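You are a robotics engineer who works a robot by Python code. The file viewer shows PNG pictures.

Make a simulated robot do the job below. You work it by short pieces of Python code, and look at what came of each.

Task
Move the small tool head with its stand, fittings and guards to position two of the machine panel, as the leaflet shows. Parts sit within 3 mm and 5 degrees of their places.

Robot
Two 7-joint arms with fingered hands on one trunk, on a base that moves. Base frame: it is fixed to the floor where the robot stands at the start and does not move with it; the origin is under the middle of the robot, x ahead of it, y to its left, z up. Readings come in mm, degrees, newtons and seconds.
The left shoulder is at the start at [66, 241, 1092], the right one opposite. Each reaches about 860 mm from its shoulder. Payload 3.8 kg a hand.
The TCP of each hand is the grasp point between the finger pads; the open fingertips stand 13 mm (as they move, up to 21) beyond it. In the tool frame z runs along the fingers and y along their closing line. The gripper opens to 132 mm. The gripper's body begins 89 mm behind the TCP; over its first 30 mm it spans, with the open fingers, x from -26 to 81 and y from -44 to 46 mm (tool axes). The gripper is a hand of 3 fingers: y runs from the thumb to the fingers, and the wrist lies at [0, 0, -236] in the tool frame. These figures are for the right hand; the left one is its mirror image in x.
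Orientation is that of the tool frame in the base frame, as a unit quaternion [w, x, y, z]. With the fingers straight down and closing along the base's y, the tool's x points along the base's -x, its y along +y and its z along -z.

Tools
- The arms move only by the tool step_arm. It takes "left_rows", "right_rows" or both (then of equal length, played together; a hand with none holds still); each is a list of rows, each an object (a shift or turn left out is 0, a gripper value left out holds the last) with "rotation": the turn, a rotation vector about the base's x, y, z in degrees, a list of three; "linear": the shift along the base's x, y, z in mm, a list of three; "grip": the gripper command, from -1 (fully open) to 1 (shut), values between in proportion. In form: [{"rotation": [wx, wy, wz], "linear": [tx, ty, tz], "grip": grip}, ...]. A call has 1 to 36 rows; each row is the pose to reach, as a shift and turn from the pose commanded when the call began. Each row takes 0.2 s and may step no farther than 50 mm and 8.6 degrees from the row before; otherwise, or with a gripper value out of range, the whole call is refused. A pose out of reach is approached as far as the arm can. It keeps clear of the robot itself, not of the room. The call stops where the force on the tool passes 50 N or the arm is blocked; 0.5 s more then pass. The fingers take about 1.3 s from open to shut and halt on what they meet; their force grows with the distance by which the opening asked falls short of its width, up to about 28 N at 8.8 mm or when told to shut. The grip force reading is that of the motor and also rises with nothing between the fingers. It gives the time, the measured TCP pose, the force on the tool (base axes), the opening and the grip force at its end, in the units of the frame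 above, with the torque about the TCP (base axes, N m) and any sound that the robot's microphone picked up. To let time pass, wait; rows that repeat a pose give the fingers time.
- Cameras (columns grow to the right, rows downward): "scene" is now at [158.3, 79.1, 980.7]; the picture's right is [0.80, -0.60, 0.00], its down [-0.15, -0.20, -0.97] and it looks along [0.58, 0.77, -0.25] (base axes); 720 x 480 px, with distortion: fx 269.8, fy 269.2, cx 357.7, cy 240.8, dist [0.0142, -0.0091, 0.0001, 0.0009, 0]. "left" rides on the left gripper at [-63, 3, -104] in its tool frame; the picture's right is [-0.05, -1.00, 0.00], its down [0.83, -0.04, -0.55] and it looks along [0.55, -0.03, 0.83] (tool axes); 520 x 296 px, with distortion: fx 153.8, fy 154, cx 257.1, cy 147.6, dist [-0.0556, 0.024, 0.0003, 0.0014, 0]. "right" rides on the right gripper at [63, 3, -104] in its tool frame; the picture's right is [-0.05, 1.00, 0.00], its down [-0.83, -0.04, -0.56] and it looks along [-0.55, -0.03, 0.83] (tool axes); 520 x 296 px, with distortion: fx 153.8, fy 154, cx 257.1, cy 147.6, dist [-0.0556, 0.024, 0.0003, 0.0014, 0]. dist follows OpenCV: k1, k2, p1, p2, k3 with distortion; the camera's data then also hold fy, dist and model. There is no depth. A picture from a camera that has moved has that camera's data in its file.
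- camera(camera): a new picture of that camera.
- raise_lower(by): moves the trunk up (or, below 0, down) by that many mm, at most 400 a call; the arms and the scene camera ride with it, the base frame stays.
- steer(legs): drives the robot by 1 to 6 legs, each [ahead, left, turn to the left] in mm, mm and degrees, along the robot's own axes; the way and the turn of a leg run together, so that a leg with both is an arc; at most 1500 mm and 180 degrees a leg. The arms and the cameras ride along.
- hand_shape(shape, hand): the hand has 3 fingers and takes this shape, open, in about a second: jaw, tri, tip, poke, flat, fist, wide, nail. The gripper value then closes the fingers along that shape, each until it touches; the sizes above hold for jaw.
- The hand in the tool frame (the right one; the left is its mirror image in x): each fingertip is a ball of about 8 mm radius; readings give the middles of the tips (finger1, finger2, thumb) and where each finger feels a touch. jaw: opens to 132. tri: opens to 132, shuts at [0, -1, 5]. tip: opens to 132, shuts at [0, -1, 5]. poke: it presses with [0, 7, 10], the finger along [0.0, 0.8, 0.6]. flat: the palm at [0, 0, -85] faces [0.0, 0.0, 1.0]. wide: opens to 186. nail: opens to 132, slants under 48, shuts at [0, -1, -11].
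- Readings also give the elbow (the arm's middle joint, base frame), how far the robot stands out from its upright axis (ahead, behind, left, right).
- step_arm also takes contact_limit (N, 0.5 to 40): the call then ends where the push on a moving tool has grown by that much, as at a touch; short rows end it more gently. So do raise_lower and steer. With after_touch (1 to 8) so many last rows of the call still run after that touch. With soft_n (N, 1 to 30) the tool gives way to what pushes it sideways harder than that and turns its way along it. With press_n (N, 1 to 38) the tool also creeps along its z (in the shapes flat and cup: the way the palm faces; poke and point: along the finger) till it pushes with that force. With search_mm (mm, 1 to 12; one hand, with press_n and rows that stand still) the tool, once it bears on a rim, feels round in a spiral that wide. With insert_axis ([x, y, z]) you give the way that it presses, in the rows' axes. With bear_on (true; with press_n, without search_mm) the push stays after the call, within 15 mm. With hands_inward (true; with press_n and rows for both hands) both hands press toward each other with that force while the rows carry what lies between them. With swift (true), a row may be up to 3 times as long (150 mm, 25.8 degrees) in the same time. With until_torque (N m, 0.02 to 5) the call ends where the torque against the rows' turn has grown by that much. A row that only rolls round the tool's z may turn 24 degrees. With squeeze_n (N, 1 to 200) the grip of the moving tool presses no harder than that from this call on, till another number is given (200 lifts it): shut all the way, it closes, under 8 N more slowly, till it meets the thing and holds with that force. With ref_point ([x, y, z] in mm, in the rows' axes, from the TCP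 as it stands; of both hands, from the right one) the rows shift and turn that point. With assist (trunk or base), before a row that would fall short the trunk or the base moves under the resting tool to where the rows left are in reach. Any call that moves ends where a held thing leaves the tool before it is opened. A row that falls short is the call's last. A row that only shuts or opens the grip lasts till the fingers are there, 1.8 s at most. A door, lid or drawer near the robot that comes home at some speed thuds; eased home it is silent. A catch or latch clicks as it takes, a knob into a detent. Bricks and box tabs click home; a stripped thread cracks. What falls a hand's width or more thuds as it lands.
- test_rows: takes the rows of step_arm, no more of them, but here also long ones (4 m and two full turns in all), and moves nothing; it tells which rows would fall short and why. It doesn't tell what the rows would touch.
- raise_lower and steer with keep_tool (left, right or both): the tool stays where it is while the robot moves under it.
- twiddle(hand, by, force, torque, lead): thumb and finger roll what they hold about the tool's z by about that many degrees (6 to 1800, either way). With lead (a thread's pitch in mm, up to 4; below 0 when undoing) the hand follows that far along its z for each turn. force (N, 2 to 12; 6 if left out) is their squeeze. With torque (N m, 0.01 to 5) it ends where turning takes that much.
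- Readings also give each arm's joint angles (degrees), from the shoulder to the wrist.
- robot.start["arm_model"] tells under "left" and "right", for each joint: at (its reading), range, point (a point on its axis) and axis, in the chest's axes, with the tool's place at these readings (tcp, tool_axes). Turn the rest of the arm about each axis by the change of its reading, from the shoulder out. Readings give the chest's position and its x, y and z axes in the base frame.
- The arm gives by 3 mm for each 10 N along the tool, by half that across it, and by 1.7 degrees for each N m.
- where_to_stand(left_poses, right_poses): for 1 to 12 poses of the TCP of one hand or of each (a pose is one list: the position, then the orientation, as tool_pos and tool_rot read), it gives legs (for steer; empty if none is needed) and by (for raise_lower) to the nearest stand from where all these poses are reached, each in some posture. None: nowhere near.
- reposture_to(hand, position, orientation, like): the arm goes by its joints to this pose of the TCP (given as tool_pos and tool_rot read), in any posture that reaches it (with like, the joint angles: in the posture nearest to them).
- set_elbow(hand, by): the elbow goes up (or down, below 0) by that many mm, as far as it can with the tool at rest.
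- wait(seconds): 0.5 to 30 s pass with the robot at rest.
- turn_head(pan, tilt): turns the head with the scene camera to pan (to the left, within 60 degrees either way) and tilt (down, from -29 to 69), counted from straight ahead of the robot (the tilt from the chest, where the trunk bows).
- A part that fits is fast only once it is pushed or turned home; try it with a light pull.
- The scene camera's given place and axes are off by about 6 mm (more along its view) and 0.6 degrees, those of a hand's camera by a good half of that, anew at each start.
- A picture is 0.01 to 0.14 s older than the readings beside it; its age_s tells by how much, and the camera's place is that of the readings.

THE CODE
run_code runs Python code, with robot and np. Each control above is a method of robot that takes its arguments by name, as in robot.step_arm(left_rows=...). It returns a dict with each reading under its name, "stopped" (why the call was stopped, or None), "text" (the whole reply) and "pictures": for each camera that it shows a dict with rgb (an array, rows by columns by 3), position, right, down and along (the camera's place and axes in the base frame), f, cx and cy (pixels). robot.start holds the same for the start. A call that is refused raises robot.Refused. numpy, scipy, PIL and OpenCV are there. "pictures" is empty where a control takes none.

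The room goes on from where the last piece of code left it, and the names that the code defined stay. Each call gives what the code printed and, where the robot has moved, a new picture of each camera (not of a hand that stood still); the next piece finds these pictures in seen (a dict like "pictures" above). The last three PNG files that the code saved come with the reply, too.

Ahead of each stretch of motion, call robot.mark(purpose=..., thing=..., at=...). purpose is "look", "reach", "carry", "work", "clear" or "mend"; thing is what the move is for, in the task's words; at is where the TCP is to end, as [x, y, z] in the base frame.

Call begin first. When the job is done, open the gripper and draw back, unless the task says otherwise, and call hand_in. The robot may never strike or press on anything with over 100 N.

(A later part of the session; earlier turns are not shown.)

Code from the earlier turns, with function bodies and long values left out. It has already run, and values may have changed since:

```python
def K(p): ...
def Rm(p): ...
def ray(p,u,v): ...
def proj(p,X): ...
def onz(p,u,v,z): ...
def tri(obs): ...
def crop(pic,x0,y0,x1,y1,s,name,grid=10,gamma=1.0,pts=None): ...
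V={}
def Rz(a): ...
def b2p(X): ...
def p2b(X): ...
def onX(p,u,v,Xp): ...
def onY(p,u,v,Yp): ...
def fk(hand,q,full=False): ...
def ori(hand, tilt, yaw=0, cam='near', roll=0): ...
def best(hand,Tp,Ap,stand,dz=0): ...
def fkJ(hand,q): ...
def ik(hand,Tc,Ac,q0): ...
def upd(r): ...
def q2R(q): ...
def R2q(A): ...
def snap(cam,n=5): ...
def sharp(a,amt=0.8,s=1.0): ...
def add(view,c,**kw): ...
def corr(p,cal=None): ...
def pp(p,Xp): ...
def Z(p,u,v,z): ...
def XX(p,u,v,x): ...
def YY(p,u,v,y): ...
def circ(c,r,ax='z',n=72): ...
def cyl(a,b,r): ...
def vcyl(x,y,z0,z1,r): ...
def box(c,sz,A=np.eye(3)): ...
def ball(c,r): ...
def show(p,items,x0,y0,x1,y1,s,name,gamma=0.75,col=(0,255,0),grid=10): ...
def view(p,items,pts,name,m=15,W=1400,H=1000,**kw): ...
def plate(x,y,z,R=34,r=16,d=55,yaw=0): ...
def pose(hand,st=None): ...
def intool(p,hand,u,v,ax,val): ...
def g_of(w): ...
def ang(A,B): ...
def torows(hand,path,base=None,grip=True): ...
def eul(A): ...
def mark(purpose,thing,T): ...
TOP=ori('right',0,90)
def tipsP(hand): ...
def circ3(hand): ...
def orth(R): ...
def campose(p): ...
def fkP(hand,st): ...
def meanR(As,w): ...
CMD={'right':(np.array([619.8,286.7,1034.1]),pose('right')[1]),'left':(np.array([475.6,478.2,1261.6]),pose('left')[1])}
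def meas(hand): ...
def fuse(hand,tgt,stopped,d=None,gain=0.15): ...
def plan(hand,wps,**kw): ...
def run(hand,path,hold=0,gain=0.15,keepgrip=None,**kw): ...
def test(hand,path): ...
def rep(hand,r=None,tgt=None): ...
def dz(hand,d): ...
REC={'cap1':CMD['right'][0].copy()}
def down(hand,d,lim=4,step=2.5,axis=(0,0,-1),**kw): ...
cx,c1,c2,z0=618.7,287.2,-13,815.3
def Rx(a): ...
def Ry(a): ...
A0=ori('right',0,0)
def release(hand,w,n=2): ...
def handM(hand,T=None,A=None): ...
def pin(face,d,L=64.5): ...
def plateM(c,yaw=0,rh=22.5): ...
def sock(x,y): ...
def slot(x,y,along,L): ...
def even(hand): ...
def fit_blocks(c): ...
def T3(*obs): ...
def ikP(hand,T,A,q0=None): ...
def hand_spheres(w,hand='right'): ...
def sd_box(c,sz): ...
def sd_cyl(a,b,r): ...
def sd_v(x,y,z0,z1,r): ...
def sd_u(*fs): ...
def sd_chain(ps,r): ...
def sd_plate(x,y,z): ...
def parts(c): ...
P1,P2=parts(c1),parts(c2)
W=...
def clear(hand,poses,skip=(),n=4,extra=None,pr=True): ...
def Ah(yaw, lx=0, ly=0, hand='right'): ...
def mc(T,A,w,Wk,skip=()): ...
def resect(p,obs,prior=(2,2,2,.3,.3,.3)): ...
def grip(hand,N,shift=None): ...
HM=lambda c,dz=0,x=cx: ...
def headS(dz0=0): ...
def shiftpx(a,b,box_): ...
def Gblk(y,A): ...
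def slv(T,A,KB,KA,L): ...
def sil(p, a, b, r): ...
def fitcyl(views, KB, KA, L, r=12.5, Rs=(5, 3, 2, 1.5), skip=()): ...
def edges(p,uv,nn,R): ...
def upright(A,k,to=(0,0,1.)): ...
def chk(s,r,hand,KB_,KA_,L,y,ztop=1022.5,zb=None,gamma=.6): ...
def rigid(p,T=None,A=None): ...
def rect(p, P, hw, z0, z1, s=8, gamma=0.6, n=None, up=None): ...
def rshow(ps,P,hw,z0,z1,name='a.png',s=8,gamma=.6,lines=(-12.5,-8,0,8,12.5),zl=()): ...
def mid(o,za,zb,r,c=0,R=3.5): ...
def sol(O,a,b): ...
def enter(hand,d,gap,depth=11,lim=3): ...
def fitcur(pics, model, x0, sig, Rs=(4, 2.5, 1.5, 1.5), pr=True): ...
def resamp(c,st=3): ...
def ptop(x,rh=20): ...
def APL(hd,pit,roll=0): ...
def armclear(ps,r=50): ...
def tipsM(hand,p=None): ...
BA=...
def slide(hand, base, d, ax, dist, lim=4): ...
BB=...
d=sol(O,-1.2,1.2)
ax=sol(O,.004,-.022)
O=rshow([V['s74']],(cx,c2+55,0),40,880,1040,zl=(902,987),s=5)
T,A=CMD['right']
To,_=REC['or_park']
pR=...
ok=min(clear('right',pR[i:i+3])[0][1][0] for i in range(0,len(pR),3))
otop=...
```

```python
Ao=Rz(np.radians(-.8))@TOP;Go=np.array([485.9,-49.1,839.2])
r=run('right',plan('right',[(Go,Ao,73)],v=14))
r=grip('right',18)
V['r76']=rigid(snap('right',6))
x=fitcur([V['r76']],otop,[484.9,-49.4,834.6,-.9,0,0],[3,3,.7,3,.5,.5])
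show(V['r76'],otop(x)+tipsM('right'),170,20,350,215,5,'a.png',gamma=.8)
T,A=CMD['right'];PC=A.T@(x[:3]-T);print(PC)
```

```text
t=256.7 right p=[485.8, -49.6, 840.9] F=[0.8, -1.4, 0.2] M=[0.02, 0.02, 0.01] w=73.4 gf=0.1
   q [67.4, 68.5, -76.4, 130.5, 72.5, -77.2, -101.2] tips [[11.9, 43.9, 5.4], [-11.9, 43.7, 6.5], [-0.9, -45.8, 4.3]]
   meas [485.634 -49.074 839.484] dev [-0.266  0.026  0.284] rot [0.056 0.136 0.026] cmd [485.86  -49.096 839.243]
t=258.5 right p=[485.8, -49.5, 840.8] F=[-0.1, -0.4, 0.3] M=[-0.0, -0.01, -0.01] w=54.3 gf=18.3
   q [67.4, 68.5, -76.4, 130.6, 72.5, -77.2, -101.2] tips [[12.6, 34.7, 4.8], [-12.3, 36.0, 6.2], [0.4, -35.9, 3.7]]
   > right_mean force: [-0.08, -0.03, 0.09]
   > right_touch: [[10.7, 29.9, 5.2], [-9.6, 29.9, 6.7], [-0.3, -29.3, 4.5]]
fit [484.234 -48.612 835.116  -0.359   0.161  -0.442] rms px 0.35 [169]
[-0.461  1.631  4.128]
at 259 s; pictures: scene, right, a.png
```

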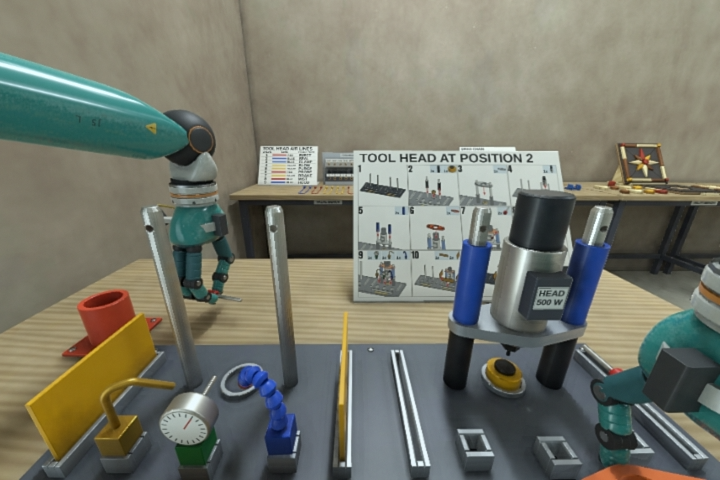

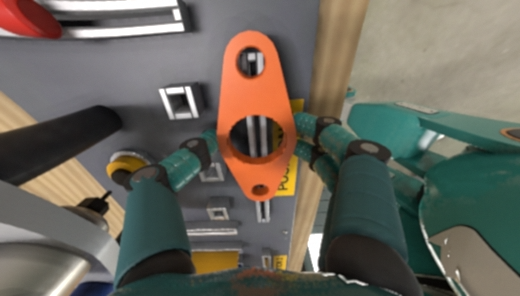

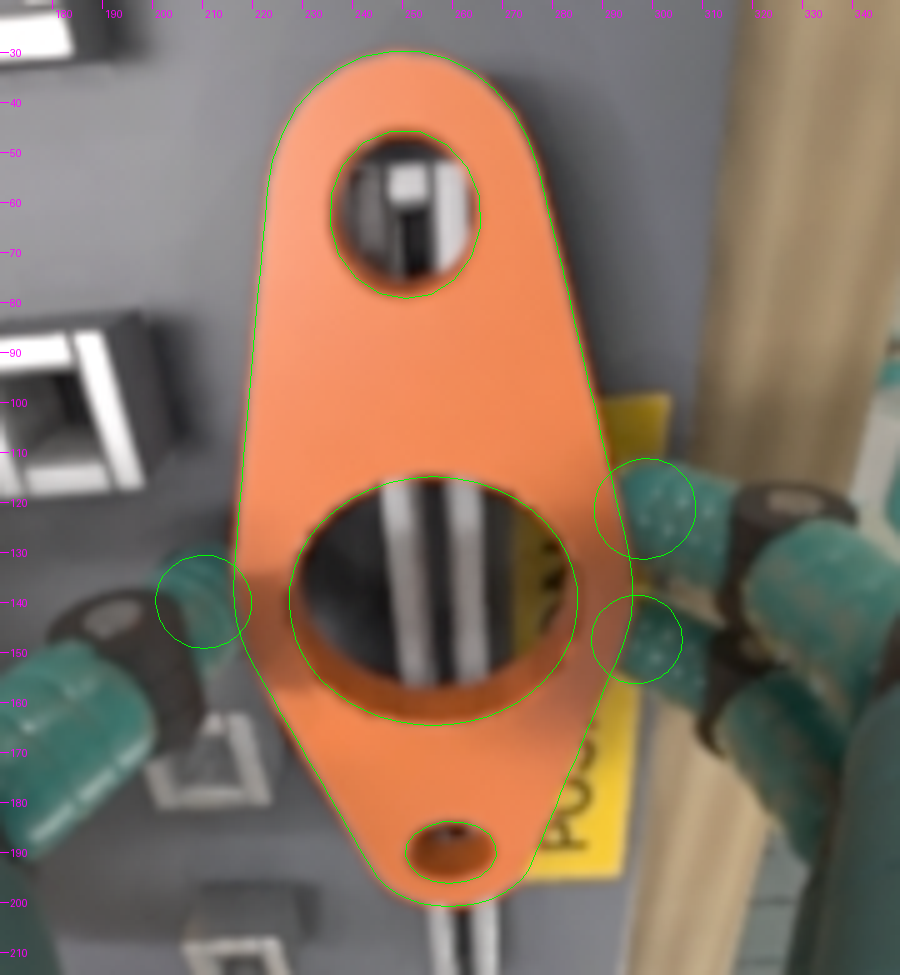

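```python
W.pop('plates');A2=Rz(np.radians(.4))@A
Tins=np.array([cx,c2,1045])-A2@PC;print(Tins)
path=plan('right',[(T+[0,0,40],A,None,25),((515,-25,1072),A2,None,45),(Tins+[0,0,17],A2,None,12),(Tins,A2)],v=38,acc=10)
held=np.array([(*(PC+[xx,0,0]),rr) for xx,rr in((0,6),(55,6),(-55,6))]+[(*(PC+[0,yy,0]),6) for yy in(-25,25)]+[(*(PC+[xx,yy,0]),6) for xx in(-55,55) for yy in(-10,10)])
ok=min(clear('right',[(p[0],p[1],56) for p in path[i:i+3]],extra=held)[0][1][0] for i in range(2,len(path),3))
test('right',path+[(Tins+[0,0,-52],A2,0)])
if ok>3:
    mark('carry','orange plate',Tins+[0,0,-52])
    r=run('right',path,hold=1)
    V['s77']=snap('scene',6);V['r77']=rigid(snap('right',6))
    T,A=CMD['right'];x=fitcur([V['r77']],otop,[*(T+A@PC),0,0,0],[3,3,1,3,3,3])
    posts=vcyl(cx,c2-55,987,1022.5,8)+vcyl(cx,c2+55,987,1022.5,8)+vcyl(cx,c2,987,1034.5,21)
    show(V['r77'],otop(x)+posts,170,20,350,215,5,'b.png',gamma=.8)
    show(V['s77'],plateM(x[:3],x[3],22.5)+posts,440,150,660,260,6,'a.png',gamma=.8)
```

```text
[ 620.329  -13.473 1049.127]
  clear: head 23.8 (thumb1), sock2 44.7 (nail), grey 47.8 (thumb1), slots2 48.8 (held)
  clear: head 32.4 (thumb1), post2R 51.2 (thumb1), blueR 58.0 (thumb0), post2L 79.4 (thumb1)
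  clear: head 17.7 (nail), post2L 35.3 (held), post2R 35.4 (held), blueR 70.4 (held)
  clear: head 9.2 (held), post2R 21.7 (held), post2L 21.8 (held), blueR 57.2 (held)
  clear: head 4.0 (held), post2L 16.5 (held), post2R 16.5 (held), blueR 52.0 (held)
16 rows: every row is in reach
t=261.8 right p=[621.4, -13.7, 1049.3] F=[-0.5, 0.3, -1.4] M=[-0.04, -0.01, -0.05] w=54.1 gf=18.1
   q [93.1, 60.6, -64.6, 102.1, 99.5, -97.2, -117.3] tips [[12.6, 34.7, 4.8], [-12.5, 35.9, 5.4], [0.4, -35.9, 3.7]]
   > right_touch: [[9.4, 29.9, 5.1], [-10.1, 30.3, 6.5], [-1.5, -29.5, 4.4]]
   meas [ 620.172  -13.871 1048.722] dev [-0.157 -0.398 -0.405] rot [-0.006 -0.221  0.084] cmd [ 620.306  -13.533 1049.066]
fit [ 618.737  -12.952 1044.799    0.34     0.15    -0.37 ] rms px 0.33 [169]
at 262 s; pictures: scene, right, b.png, a.png
```

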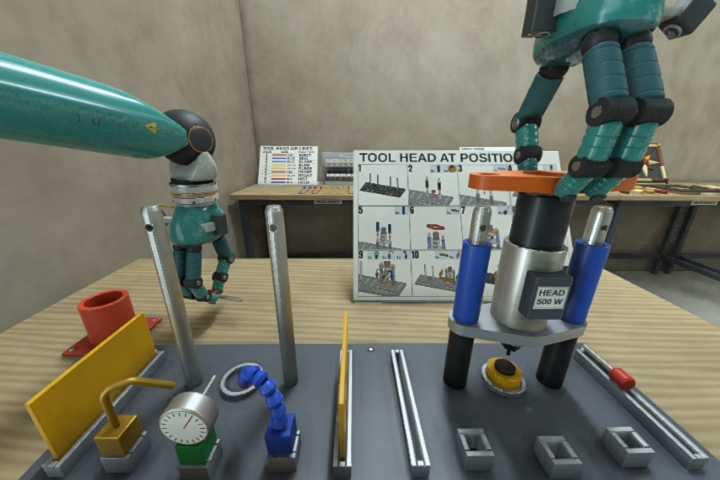

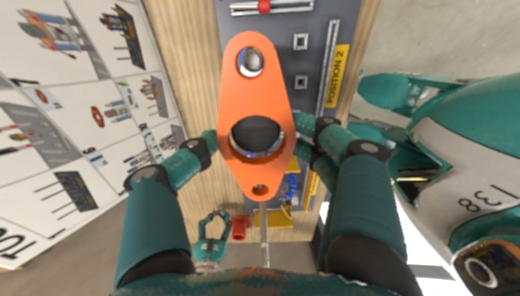

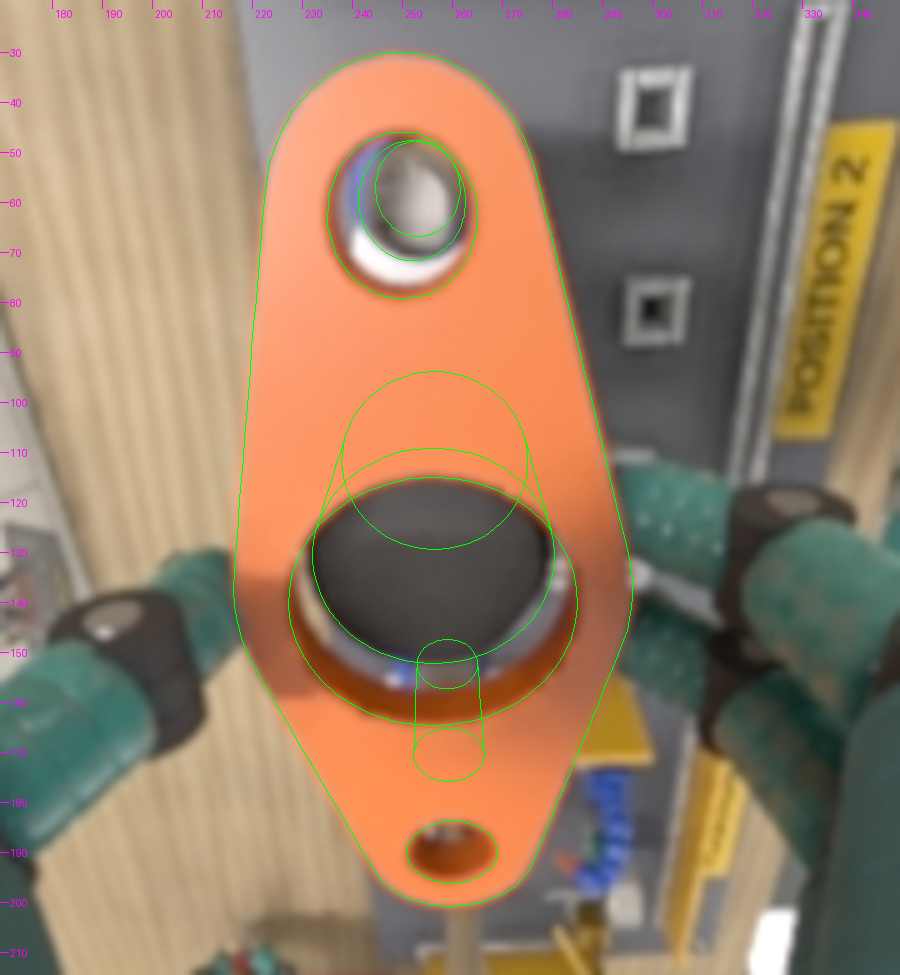

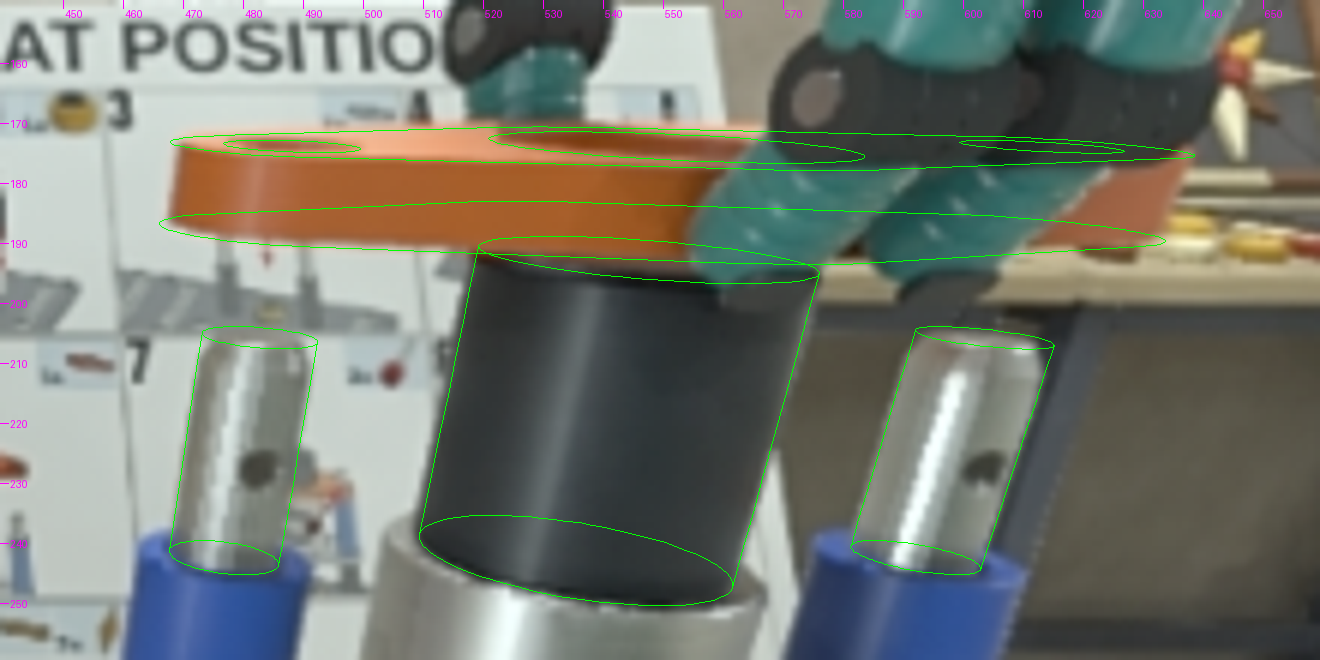

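```python
T,A=CMD['right'];T1=T+[0,0.3,0];A1=Rz(np.radians(-.3))@A
zs=[1047,1044,1041]+list(np.linspace(1037,1001,10))+[998,995,993]
r=run('right',[(np.r_[T1[:2],z],A1,0) for z in zs],contact_limit=4)
V['s78']=snap('scene',4)
show(V['s78'],plateM([cx,c2,993],0,22.5),440,170,660,290,6,'a.png',gamma=.8)
```

```text
t=265.7 right p=[620.5, -14.1, 998.3] F=[-0.2, 0.4, 0.3] M=[0.01, 0.06, -0.03] w=54.1 gf=18.1
   q [88.7, 59.8, -67.7, 103.7, 95.1, -92.0, -116.4] tips [[12.6, 34.7, 4.8], [-11.4, 35.7, 5.5], [0.4, -35.9, 3.7]]
   STOPPED: stopped in row 16 (right hand): the force on the tool changed by as much as was asked; the commanded pose now lies on the row's line, as far along as the tool got
   > right_touch: [[9.8, 30.0, 5.0], [-10.3, 29.3, 5.9], [-0.7, -29.9, 3.7]]
   > stopped in row 16 (right hand): the force on the tool changed by as much as was asked; the commanded pose now lies on the row's line, as far along as the tool got
   meas [620.209 -13.041 996.832] dev [-0.096  0.192  3.832] rot [ 0.01  -0.109 -0.2  ] cmd [620.267 -13.168 996.831]
at 266 s; pictures: scene, right, a.png
```

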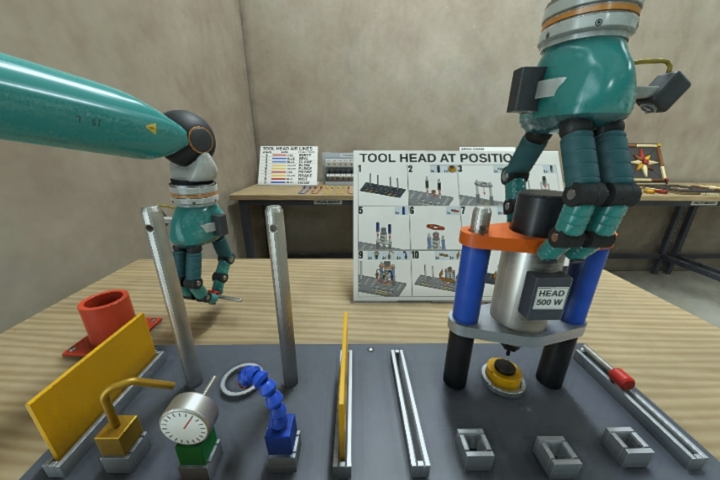

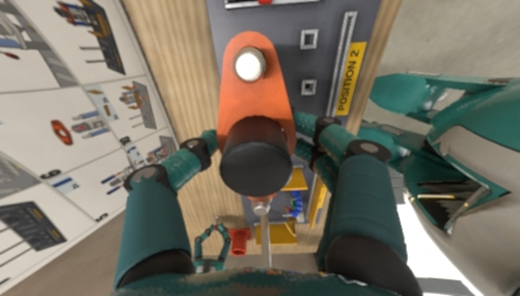

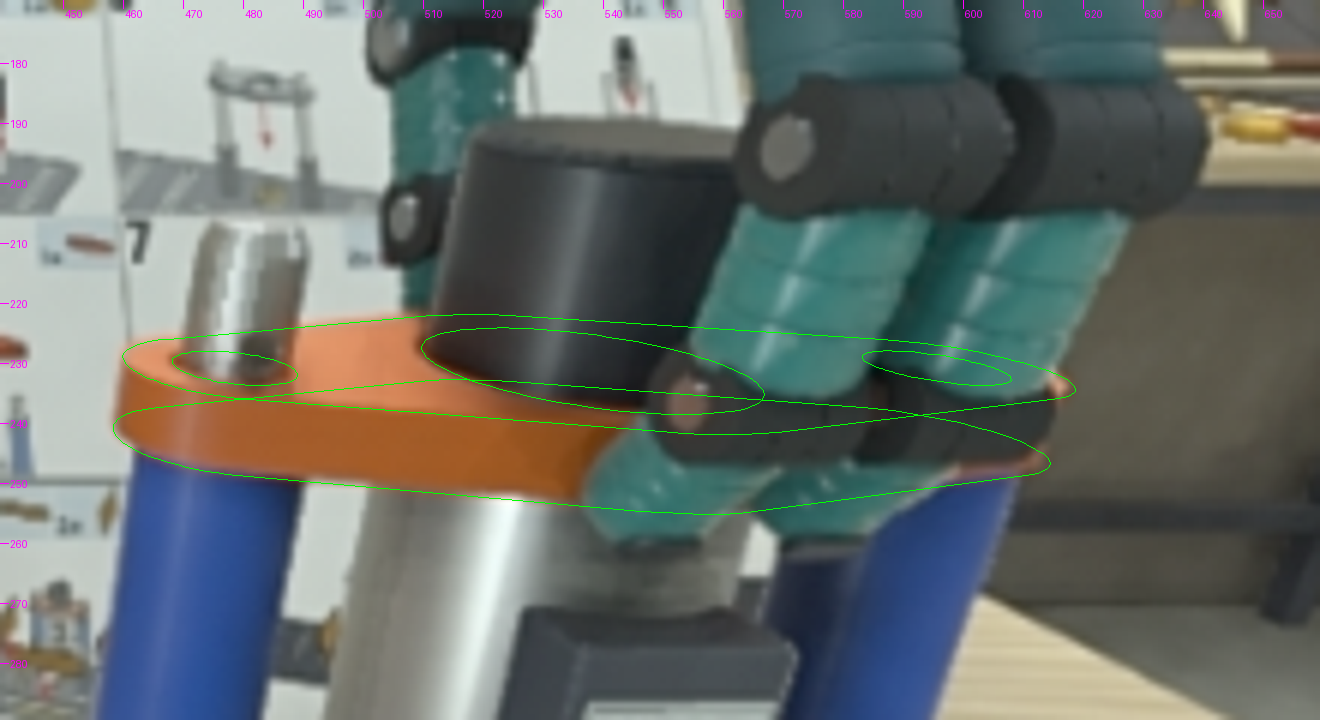

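```python
W['orange']=P2['orange'];REC['or2']=CMD['right']
it=pin([593,-131.2,836.7],[1,0,0])+slot(589.4,c2-118.2,132,0) if False else pin([593,-131.2,836.7],[1,0,0])
u,v=pp(V['r77'],[610,-131,836])[0].astype(int);show(V['r77'],it,u-35,max(v-15,0),u+35,v+20,14,'b.png',gamma=.8)
u,v=pp(V['r70'],[610,-131,836])[0].astype(int);show(V['r70'],it,u-35,max(v-15,0),u+35,v+20,14,'c.png',gamma=.8)
u,v=pp(V['s74'],[610,-131,836])[0].astype(int);show(V['s74'],it,u-45,v-30,u+35,v+30,12,'a.png',gamma=.8)
KR=np.array([603,-131.2,836.2])
for roll in (11,15,18,21,24):
    A_=Rx(roll)@A0;T_=KR-A_@[0,-.3,6.3];print(roll,T_);clear('right',[(T_-A_[:,2]*s,A_,w) for s in(0,10,30,60) for w in(11,25)],skip=('pinR',))
```

```text
11 [ 603.    -132.108  842.441]
  clear: grey -0.6 (finger1), slots2 1.2 (thumb0), blackR 3.3 (finger1), blueR 5.1 (finger1)
15 [ 603.    -132.541  842.363]
  clear: slots2 0.5 (thumb0), grey 3.3 (finger1), panel 6.3 (nail), blackR 7.7 (finger1)
18 [ 603.    -132.861  842.284]
  clear: slots2 -0.0 (thumb0), panel 5.2 (nail), grey 6.4 (finger1), blackR 10.6 (finger1)
21 [ 603.    -133.178  842.189]
  clear: slots2 -0.6 (thumb0), panel 4.1 (nail), grey 9.6 (finger1), blackR 13.4 (finger0)
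24 [ 603.    -133.488  842.077]
  clear: slots2 -1.1 (thumb0), panel 3.0 (nail), grey 12.5 (finger1), blackR 14.9 (finger0)
at 266 s; pictures: b.png, c.png, a.png
```

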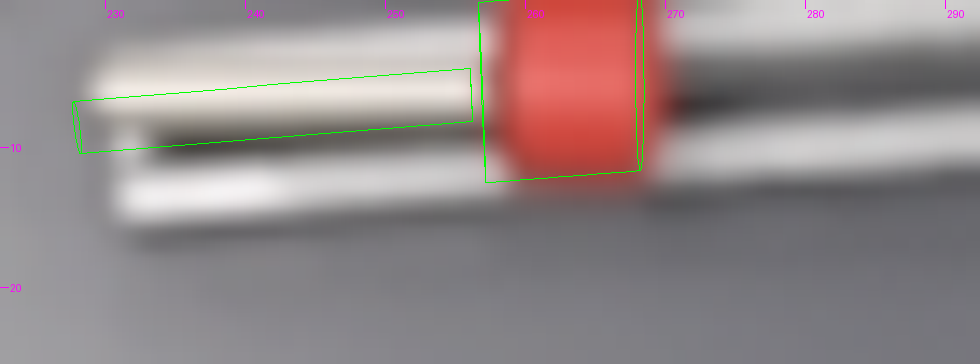

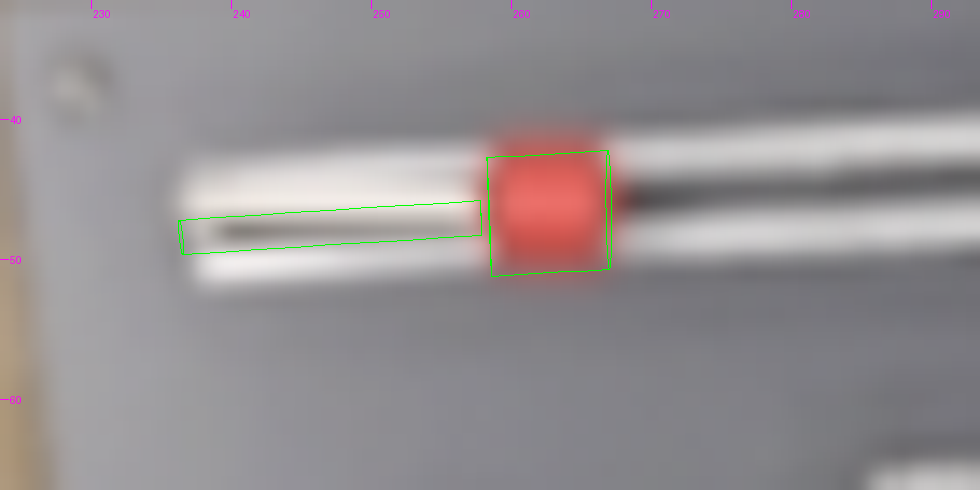

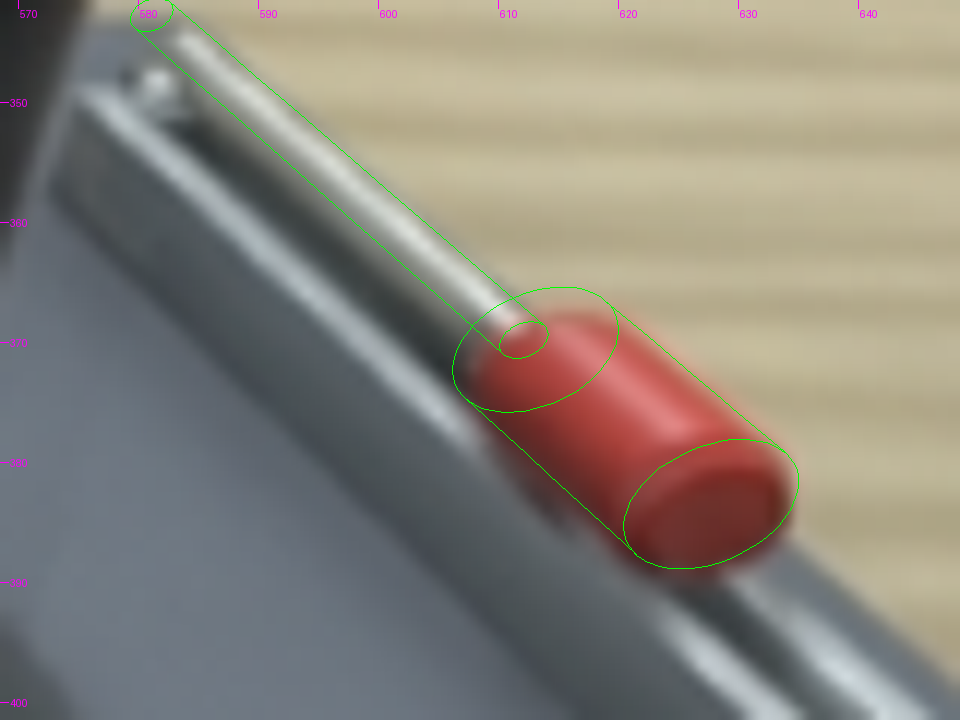

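```python
KR=np.array([602.2,-131.2,835.9]);AK=Rx(18)@A0;GK=KR-AK@[0,-.3,6.2]
T,A=CMD['right']
pR=plan('right',[((T[0],-60,1012),A,74,25),((610,-150,1000),Ah(62),62,40),(GK-AK[:,2]*75+[0,-6,0],AK,26,30),(GK-AK[:,2]*20,AK,25)],w0=74,v=42,acc=11)
ok=min(clear('right',pR[i:i+2])[0][1][0] for i in range(0,len(pR),2))
test('right',pR+[(GK,AK,25)])
if ok>3:
    mark('clear','orange plate',(610,-150,1000))
    release('right',74)
    mark('reach','pin',GK)
    r=run('right',pR)
    V['r79']=rigid(snap('right',8));V['s79']=snap('scene',8)
    it=pin(KR-[10,0,0],[1,0,0])+tipsM('right')
    show(V['r79'],it,205,95,305,195,10,'b.png',gamma=.7)
    u,v=pp(V['s79'],KR)[0].astype(int);show(V['s79'],it,u-50,v-55,u+50,v+30,10,'a.png',gamma=.8)
```

```text
clear: orange 4.6 (finger0), head 11.9 (finger0), blueR 29.2 (finger0), post2R 31.5 (finger0)
  clear: orange 13.9 (finger0), blueR 26.0 (finger0), post2R 26.3 (finger0), head 28.5 (finger0)
  clear: orange 21.3 (finger0), blueR 27.6 (finger0), post2R 29.6 (finger0), head 54.1 (finger0)
  clear: orange 30.7 (finger0), blueR 34.5 (finger0), post2R 38.7 (finger1), head 69.0 (finger0)
  clear: orange 26.1 (finger1), blueR 30.0 (finger1), post2R 34.1 (finger1), grey 65.0 (nail)
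  clear: orange 24.6 (finger1), blueR 28.7 (finger1), post2R 32.7 (finger1), grey 51.8 (nail)
  clear: orange 26.2 (finger1), blueR 30.0 (finger1), post2R 34.5 (finger1), grey 44.8 (nail)
  clear: blueR 31.9 (finger1), grey 33.0 (finger0), orange 33.8 (finger1), post2R 36.4 (finger1)
  clear: grey 16.0 (finger1), pinR 17.7 (finger0), blueR 18.8 (finger1), blackR 20.3 (finger1)
  clear: grey 13.3 (finger1), pinR 13.6 (finger0), blueR 16.4 (finger1), blackR 17.8 (finger1)
20 rows: every row is in reach
t=266.8 right p=[620.5, -14.0, 998.0] F=[-0.1, 0.2, 0.9] M=[0.01, -0.01, 0.01] w=73.7 gf=0.0
   q [88.7, 59.8, -67.8, 103.8, 95.0, -91.9, -116.3] tips [[11.9, 44.6, 4.8], [-11.9, 45.2, 5.5], [-0.2, -46.1, 3.8]]
   > right_mean force: [0.21, -0.22, 0.28]
t=270.9 right p=[601.2, -139.2, 859.5] F=[-0.2, -0.1, 0.5] M=[0.02, -0.02, 0.01] w=25.2 gf=0.0
   q [64.2, 78.6, -69.8, 100.5, 103.0, -62.9, -59.8] tips [[12.6, 20.2, 5.4], [-12.2, 19.5, 5.0], [-0.5, -21.1, 4.0]]
   meas [ 601.544 -138.949  859.14 ] dev [-0.656  0.061 -1.771] rot [0.049 0.33  0.072] cmd [ 602.102 -139.002  860.645]
at 271 s; pictures: scene, right, b.png, a.png
```

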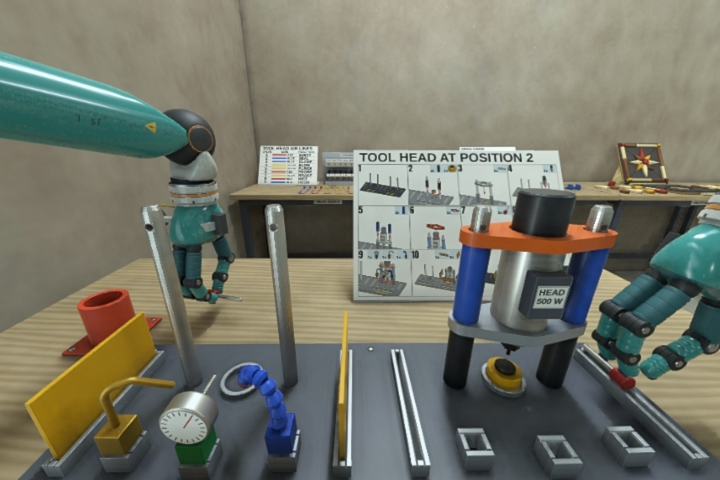

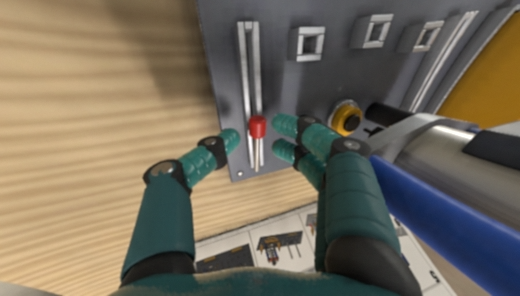

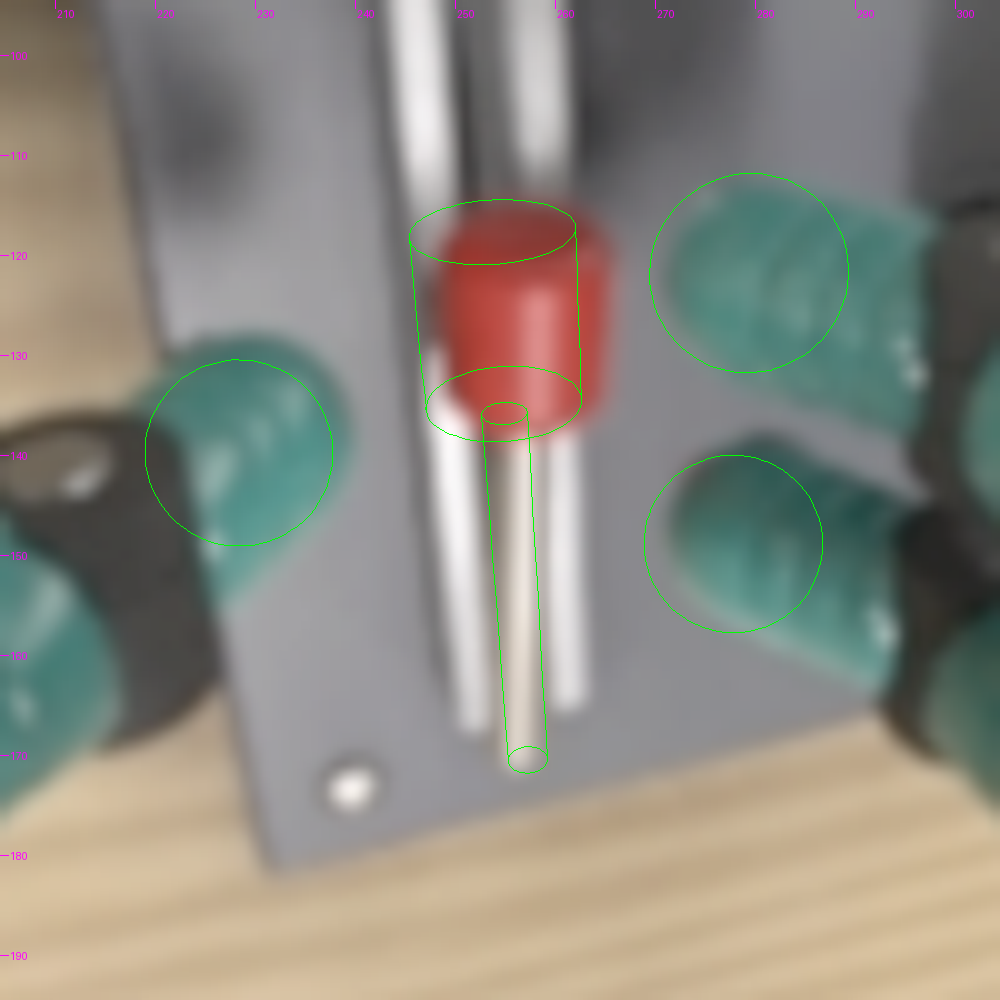

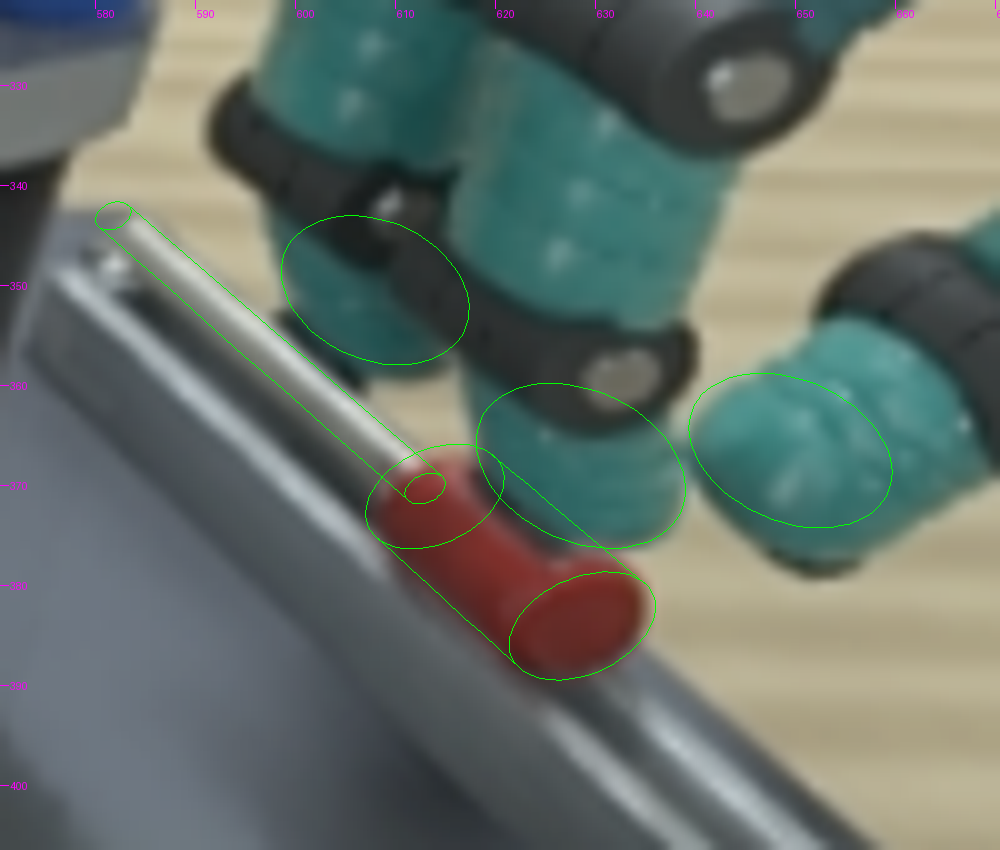

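```python
AK2=Rz(np.radians(-1.8))@AK;G=GK+AK@[0,1.9,-.5]
r=run('right',plan('right',[(G,AK2,25)],v=8),contact_limit=2)
V['r80']=rigid(snap('right',8));V['s80']=snap('scene',8)
T,A=CMD['right'];kn=T+A@[0,0,6.5]
it=pin(kn+10*A[:,0],-A[:,0])+tipsM('right')
show(V['r80'],it,205,95,305,195,10,'b.png',gamma=.7)
u,v=pp(V['s80'],KR)[0].astype(int);show(V['s80'],it,u-50,v-55,u+50,v+30,10,'a.png',gamma=.8)
```

```text
t=272.1 right p=[602.4, -130.2, 842.5] F=[0.4, -0.1, -0.6] M=[0.01, 0.02, 0.0] w=25.2 gf=0.3
   q [62.9, 77.1, -70.5, 100.9, 100.4, -60.3, -56.7] tips [[12.6, 20.2, 5.4], [-12.2, 19.5, 5.0], [-0.5, -21.1, 4.0]]
   meas [ 602.032 -129.816  841.673] dev [-0.168  1.363 -1.279] rot [0.016 0.001 0.185] cmd [ 602.175 -130.974  842.76 ]
at 272 s; pictures: scene, right, b.png, a.png
```

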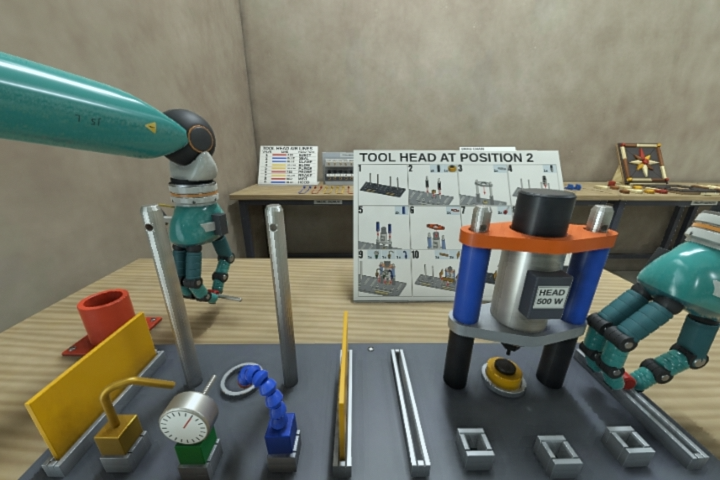

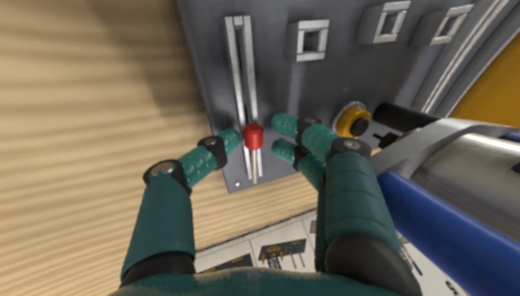

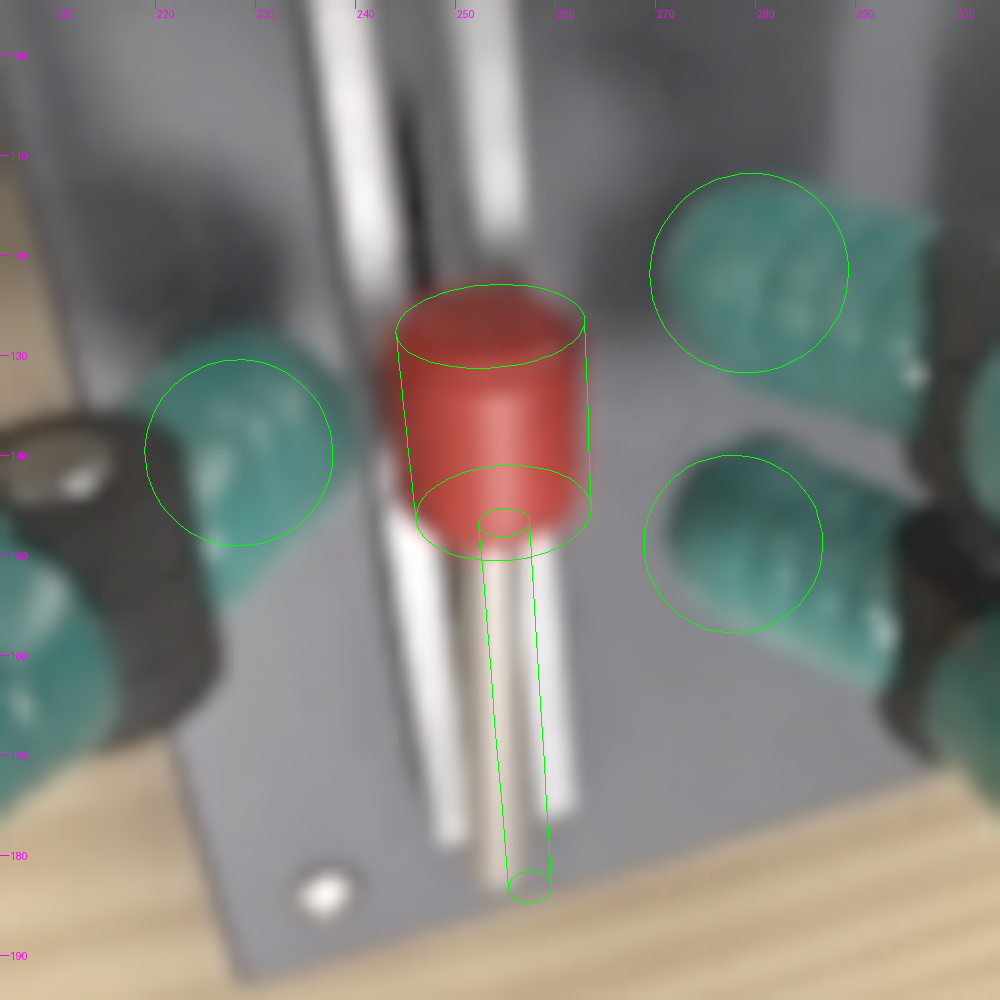

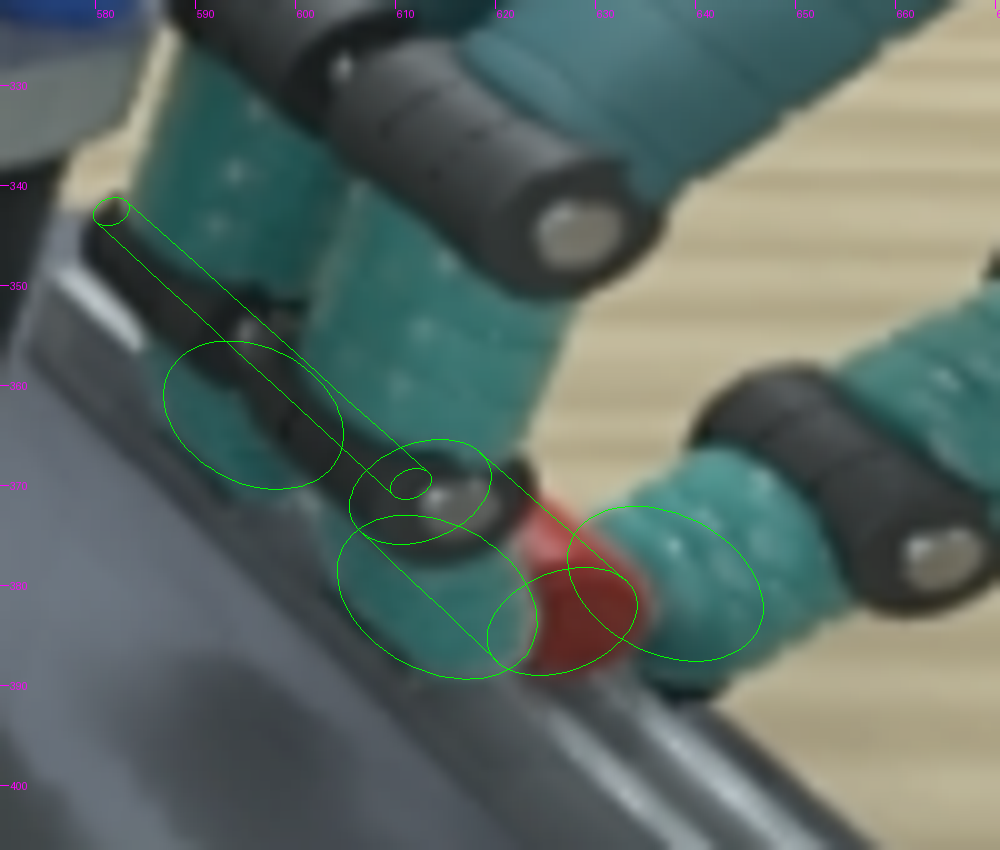

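```python
r=grip('right',12,shift=[0,-1.6,0])
V['r81']=rigid(snap('right',8))
T,A=CMD['right'];kn=T+A@[0,0,6.5]
it=pin(kn+10*A[:,0],-A[:,0])+tipsM('right')
show(V['r81'],it,205,95,305,195,10,'b.png',gamma=.7)
```

```text
t=274.4 right p=[602.2, -133.2, 843.4] F=[0.8, -1.1, 0.5] M=[0.04, -0.01, -0.03] w=10.1 gf=11.9
   q [62.8, 77.3, -70.4, 100.7, 100.6, -60.4, -57.1] tips [[11.7, 13.7, 5.1], [-11.6, 12.6, 5.2], [0.0, -11.9, 3.9]]
   > right_mean force: [0.11, -0.11, 0.27]
   > right_touch: [[7.8, 9.8, 6.5], [-7.3, 8.9, 5.4], [0.4, -6.4, 5.6]]
at 274 s; pictures: scene, right, b.png
```

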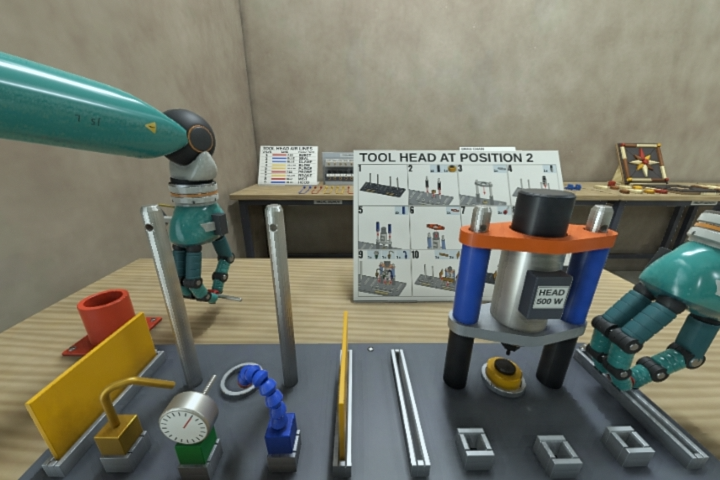

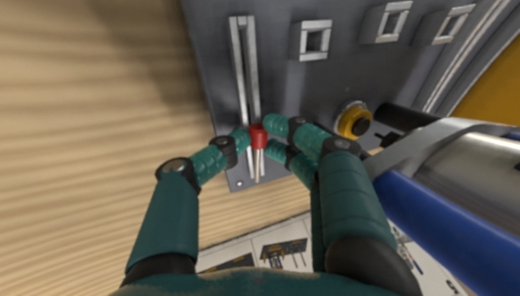

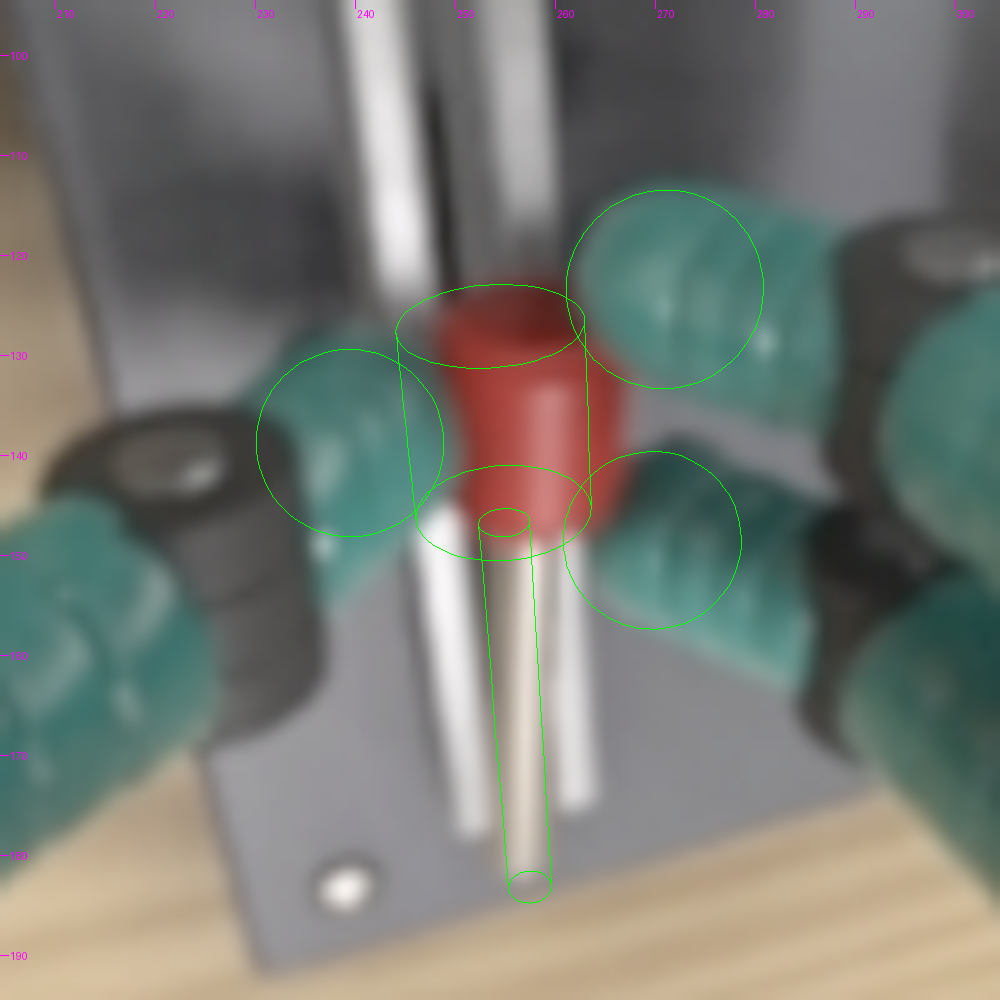

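```python
T,A=CMD['right'];W.pop('pinR')
KT=np.array([0.2,2.2,7.0]);DT=np.array([-1,-.045,0.]);DT/=np.linalg.norm(DT)
AI=upright(Rx(35)@A0,DT,to=(1,0,0.));HOLE=np.array([cx,c2-55,1004.1])
Tpre=HOLE+[-22-54.5,0,0]-AI@KT;print(Tpre)
path=plan('right',[(T-A[:,2]*22,A,None,12),((560,-130,960),meanR([A,AI],[.3,.7]),None,40),(Tpre+[-3,-12,0],AI,None,14),(Tpre,AI)],v=30,acc=7)
held=np.array([(*(KT+DT*t),2.5) for t in np.linspace(12,54,8)])
ok=min(clear('right',[(p[0],p[1],11) for p in path[i:i+3]],extra=held)[0][1][0] for i in range(2,len(path),3))
Tend=HOLE+[-28,0,0]-AI@KT
clear('right',[(Tend,AI,11),(Tend,AI,24)]);test('right',path+[(Tend,AI,0)])
if ok>3:
    mark('carry','pin',Tend)
    r=run('right',path,hold=1)
    V['r82']=rigid(snap('right',10));V['s82']=snap('scene',10)
    T,A=CMD['right']
    it=pin(T+A@(KT-10*DT),A@DT)+vcyl(cx,c2-55,999,1022.5,8)+[circ(HOLE+[-7.6,0,0],3,[1,0,0])]
    show(V['r82'],it,220,115,300,215,10,'b.png',gamma=.7)
    u,v=pp(V['s82'],HOLE)[0].astype(int);show(V['s82'],it,u-30,v-35,u+100,v+55,9,'a.png',gamma=.8)
```

```text
[ 542.499  -73.808 1008.579]
  clear: grey 18.6 (finger1), blueR 19.7 (finger1), blackR 23.8 (finger0), post2R 24.2 (finger1)
  clear: orange 23.8 (held), blueR 25.2 (held), post2R 29.7 (held), grey 52.7 (held)
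  clear: orange 8.7 (held), post2R 16.5 (held), blueR 17.0 (held), head 46.1 (held)
  clear: orange 4.9 (held), post2R 12.0 (held), blueR 17.3 (held), head 35.9 (held)
  clear: post2R 2.4 (finger0), orange 5.5 (finger0), head 9.6 (finger0), blueR 12.9 (thumb0)
14 rows: every row is in reach
t=277.8 right p=[542.5, -75.2, 1009.1] F=[0.1, -0.0, 0.5] M=[0.03, -0.01, 0.0] w=10.1 gf=12.1
   q [67.4, 93.7, -60.1, 117.2, 127.2, -61.4, -62.2] tips [[11.7, 13.7, 5.1], [-11.6, 12.6, 5.2], [0.0, -11.9, 3.9]]
   > right_touch: [[7.8, 9.0, 5.9], [-7.4, 8.7, 6.3], [-0.7, -5.9, 5.2]]
   meas [ 542.762  -74.528 1008.602] dev [ 0.263 -0.72   0.023] rot [0.26  0.045 0.091] cmd [ 542.538  -73.916 1008.582]
at 278 s; pictures: scene, right, b.png, a.png
```

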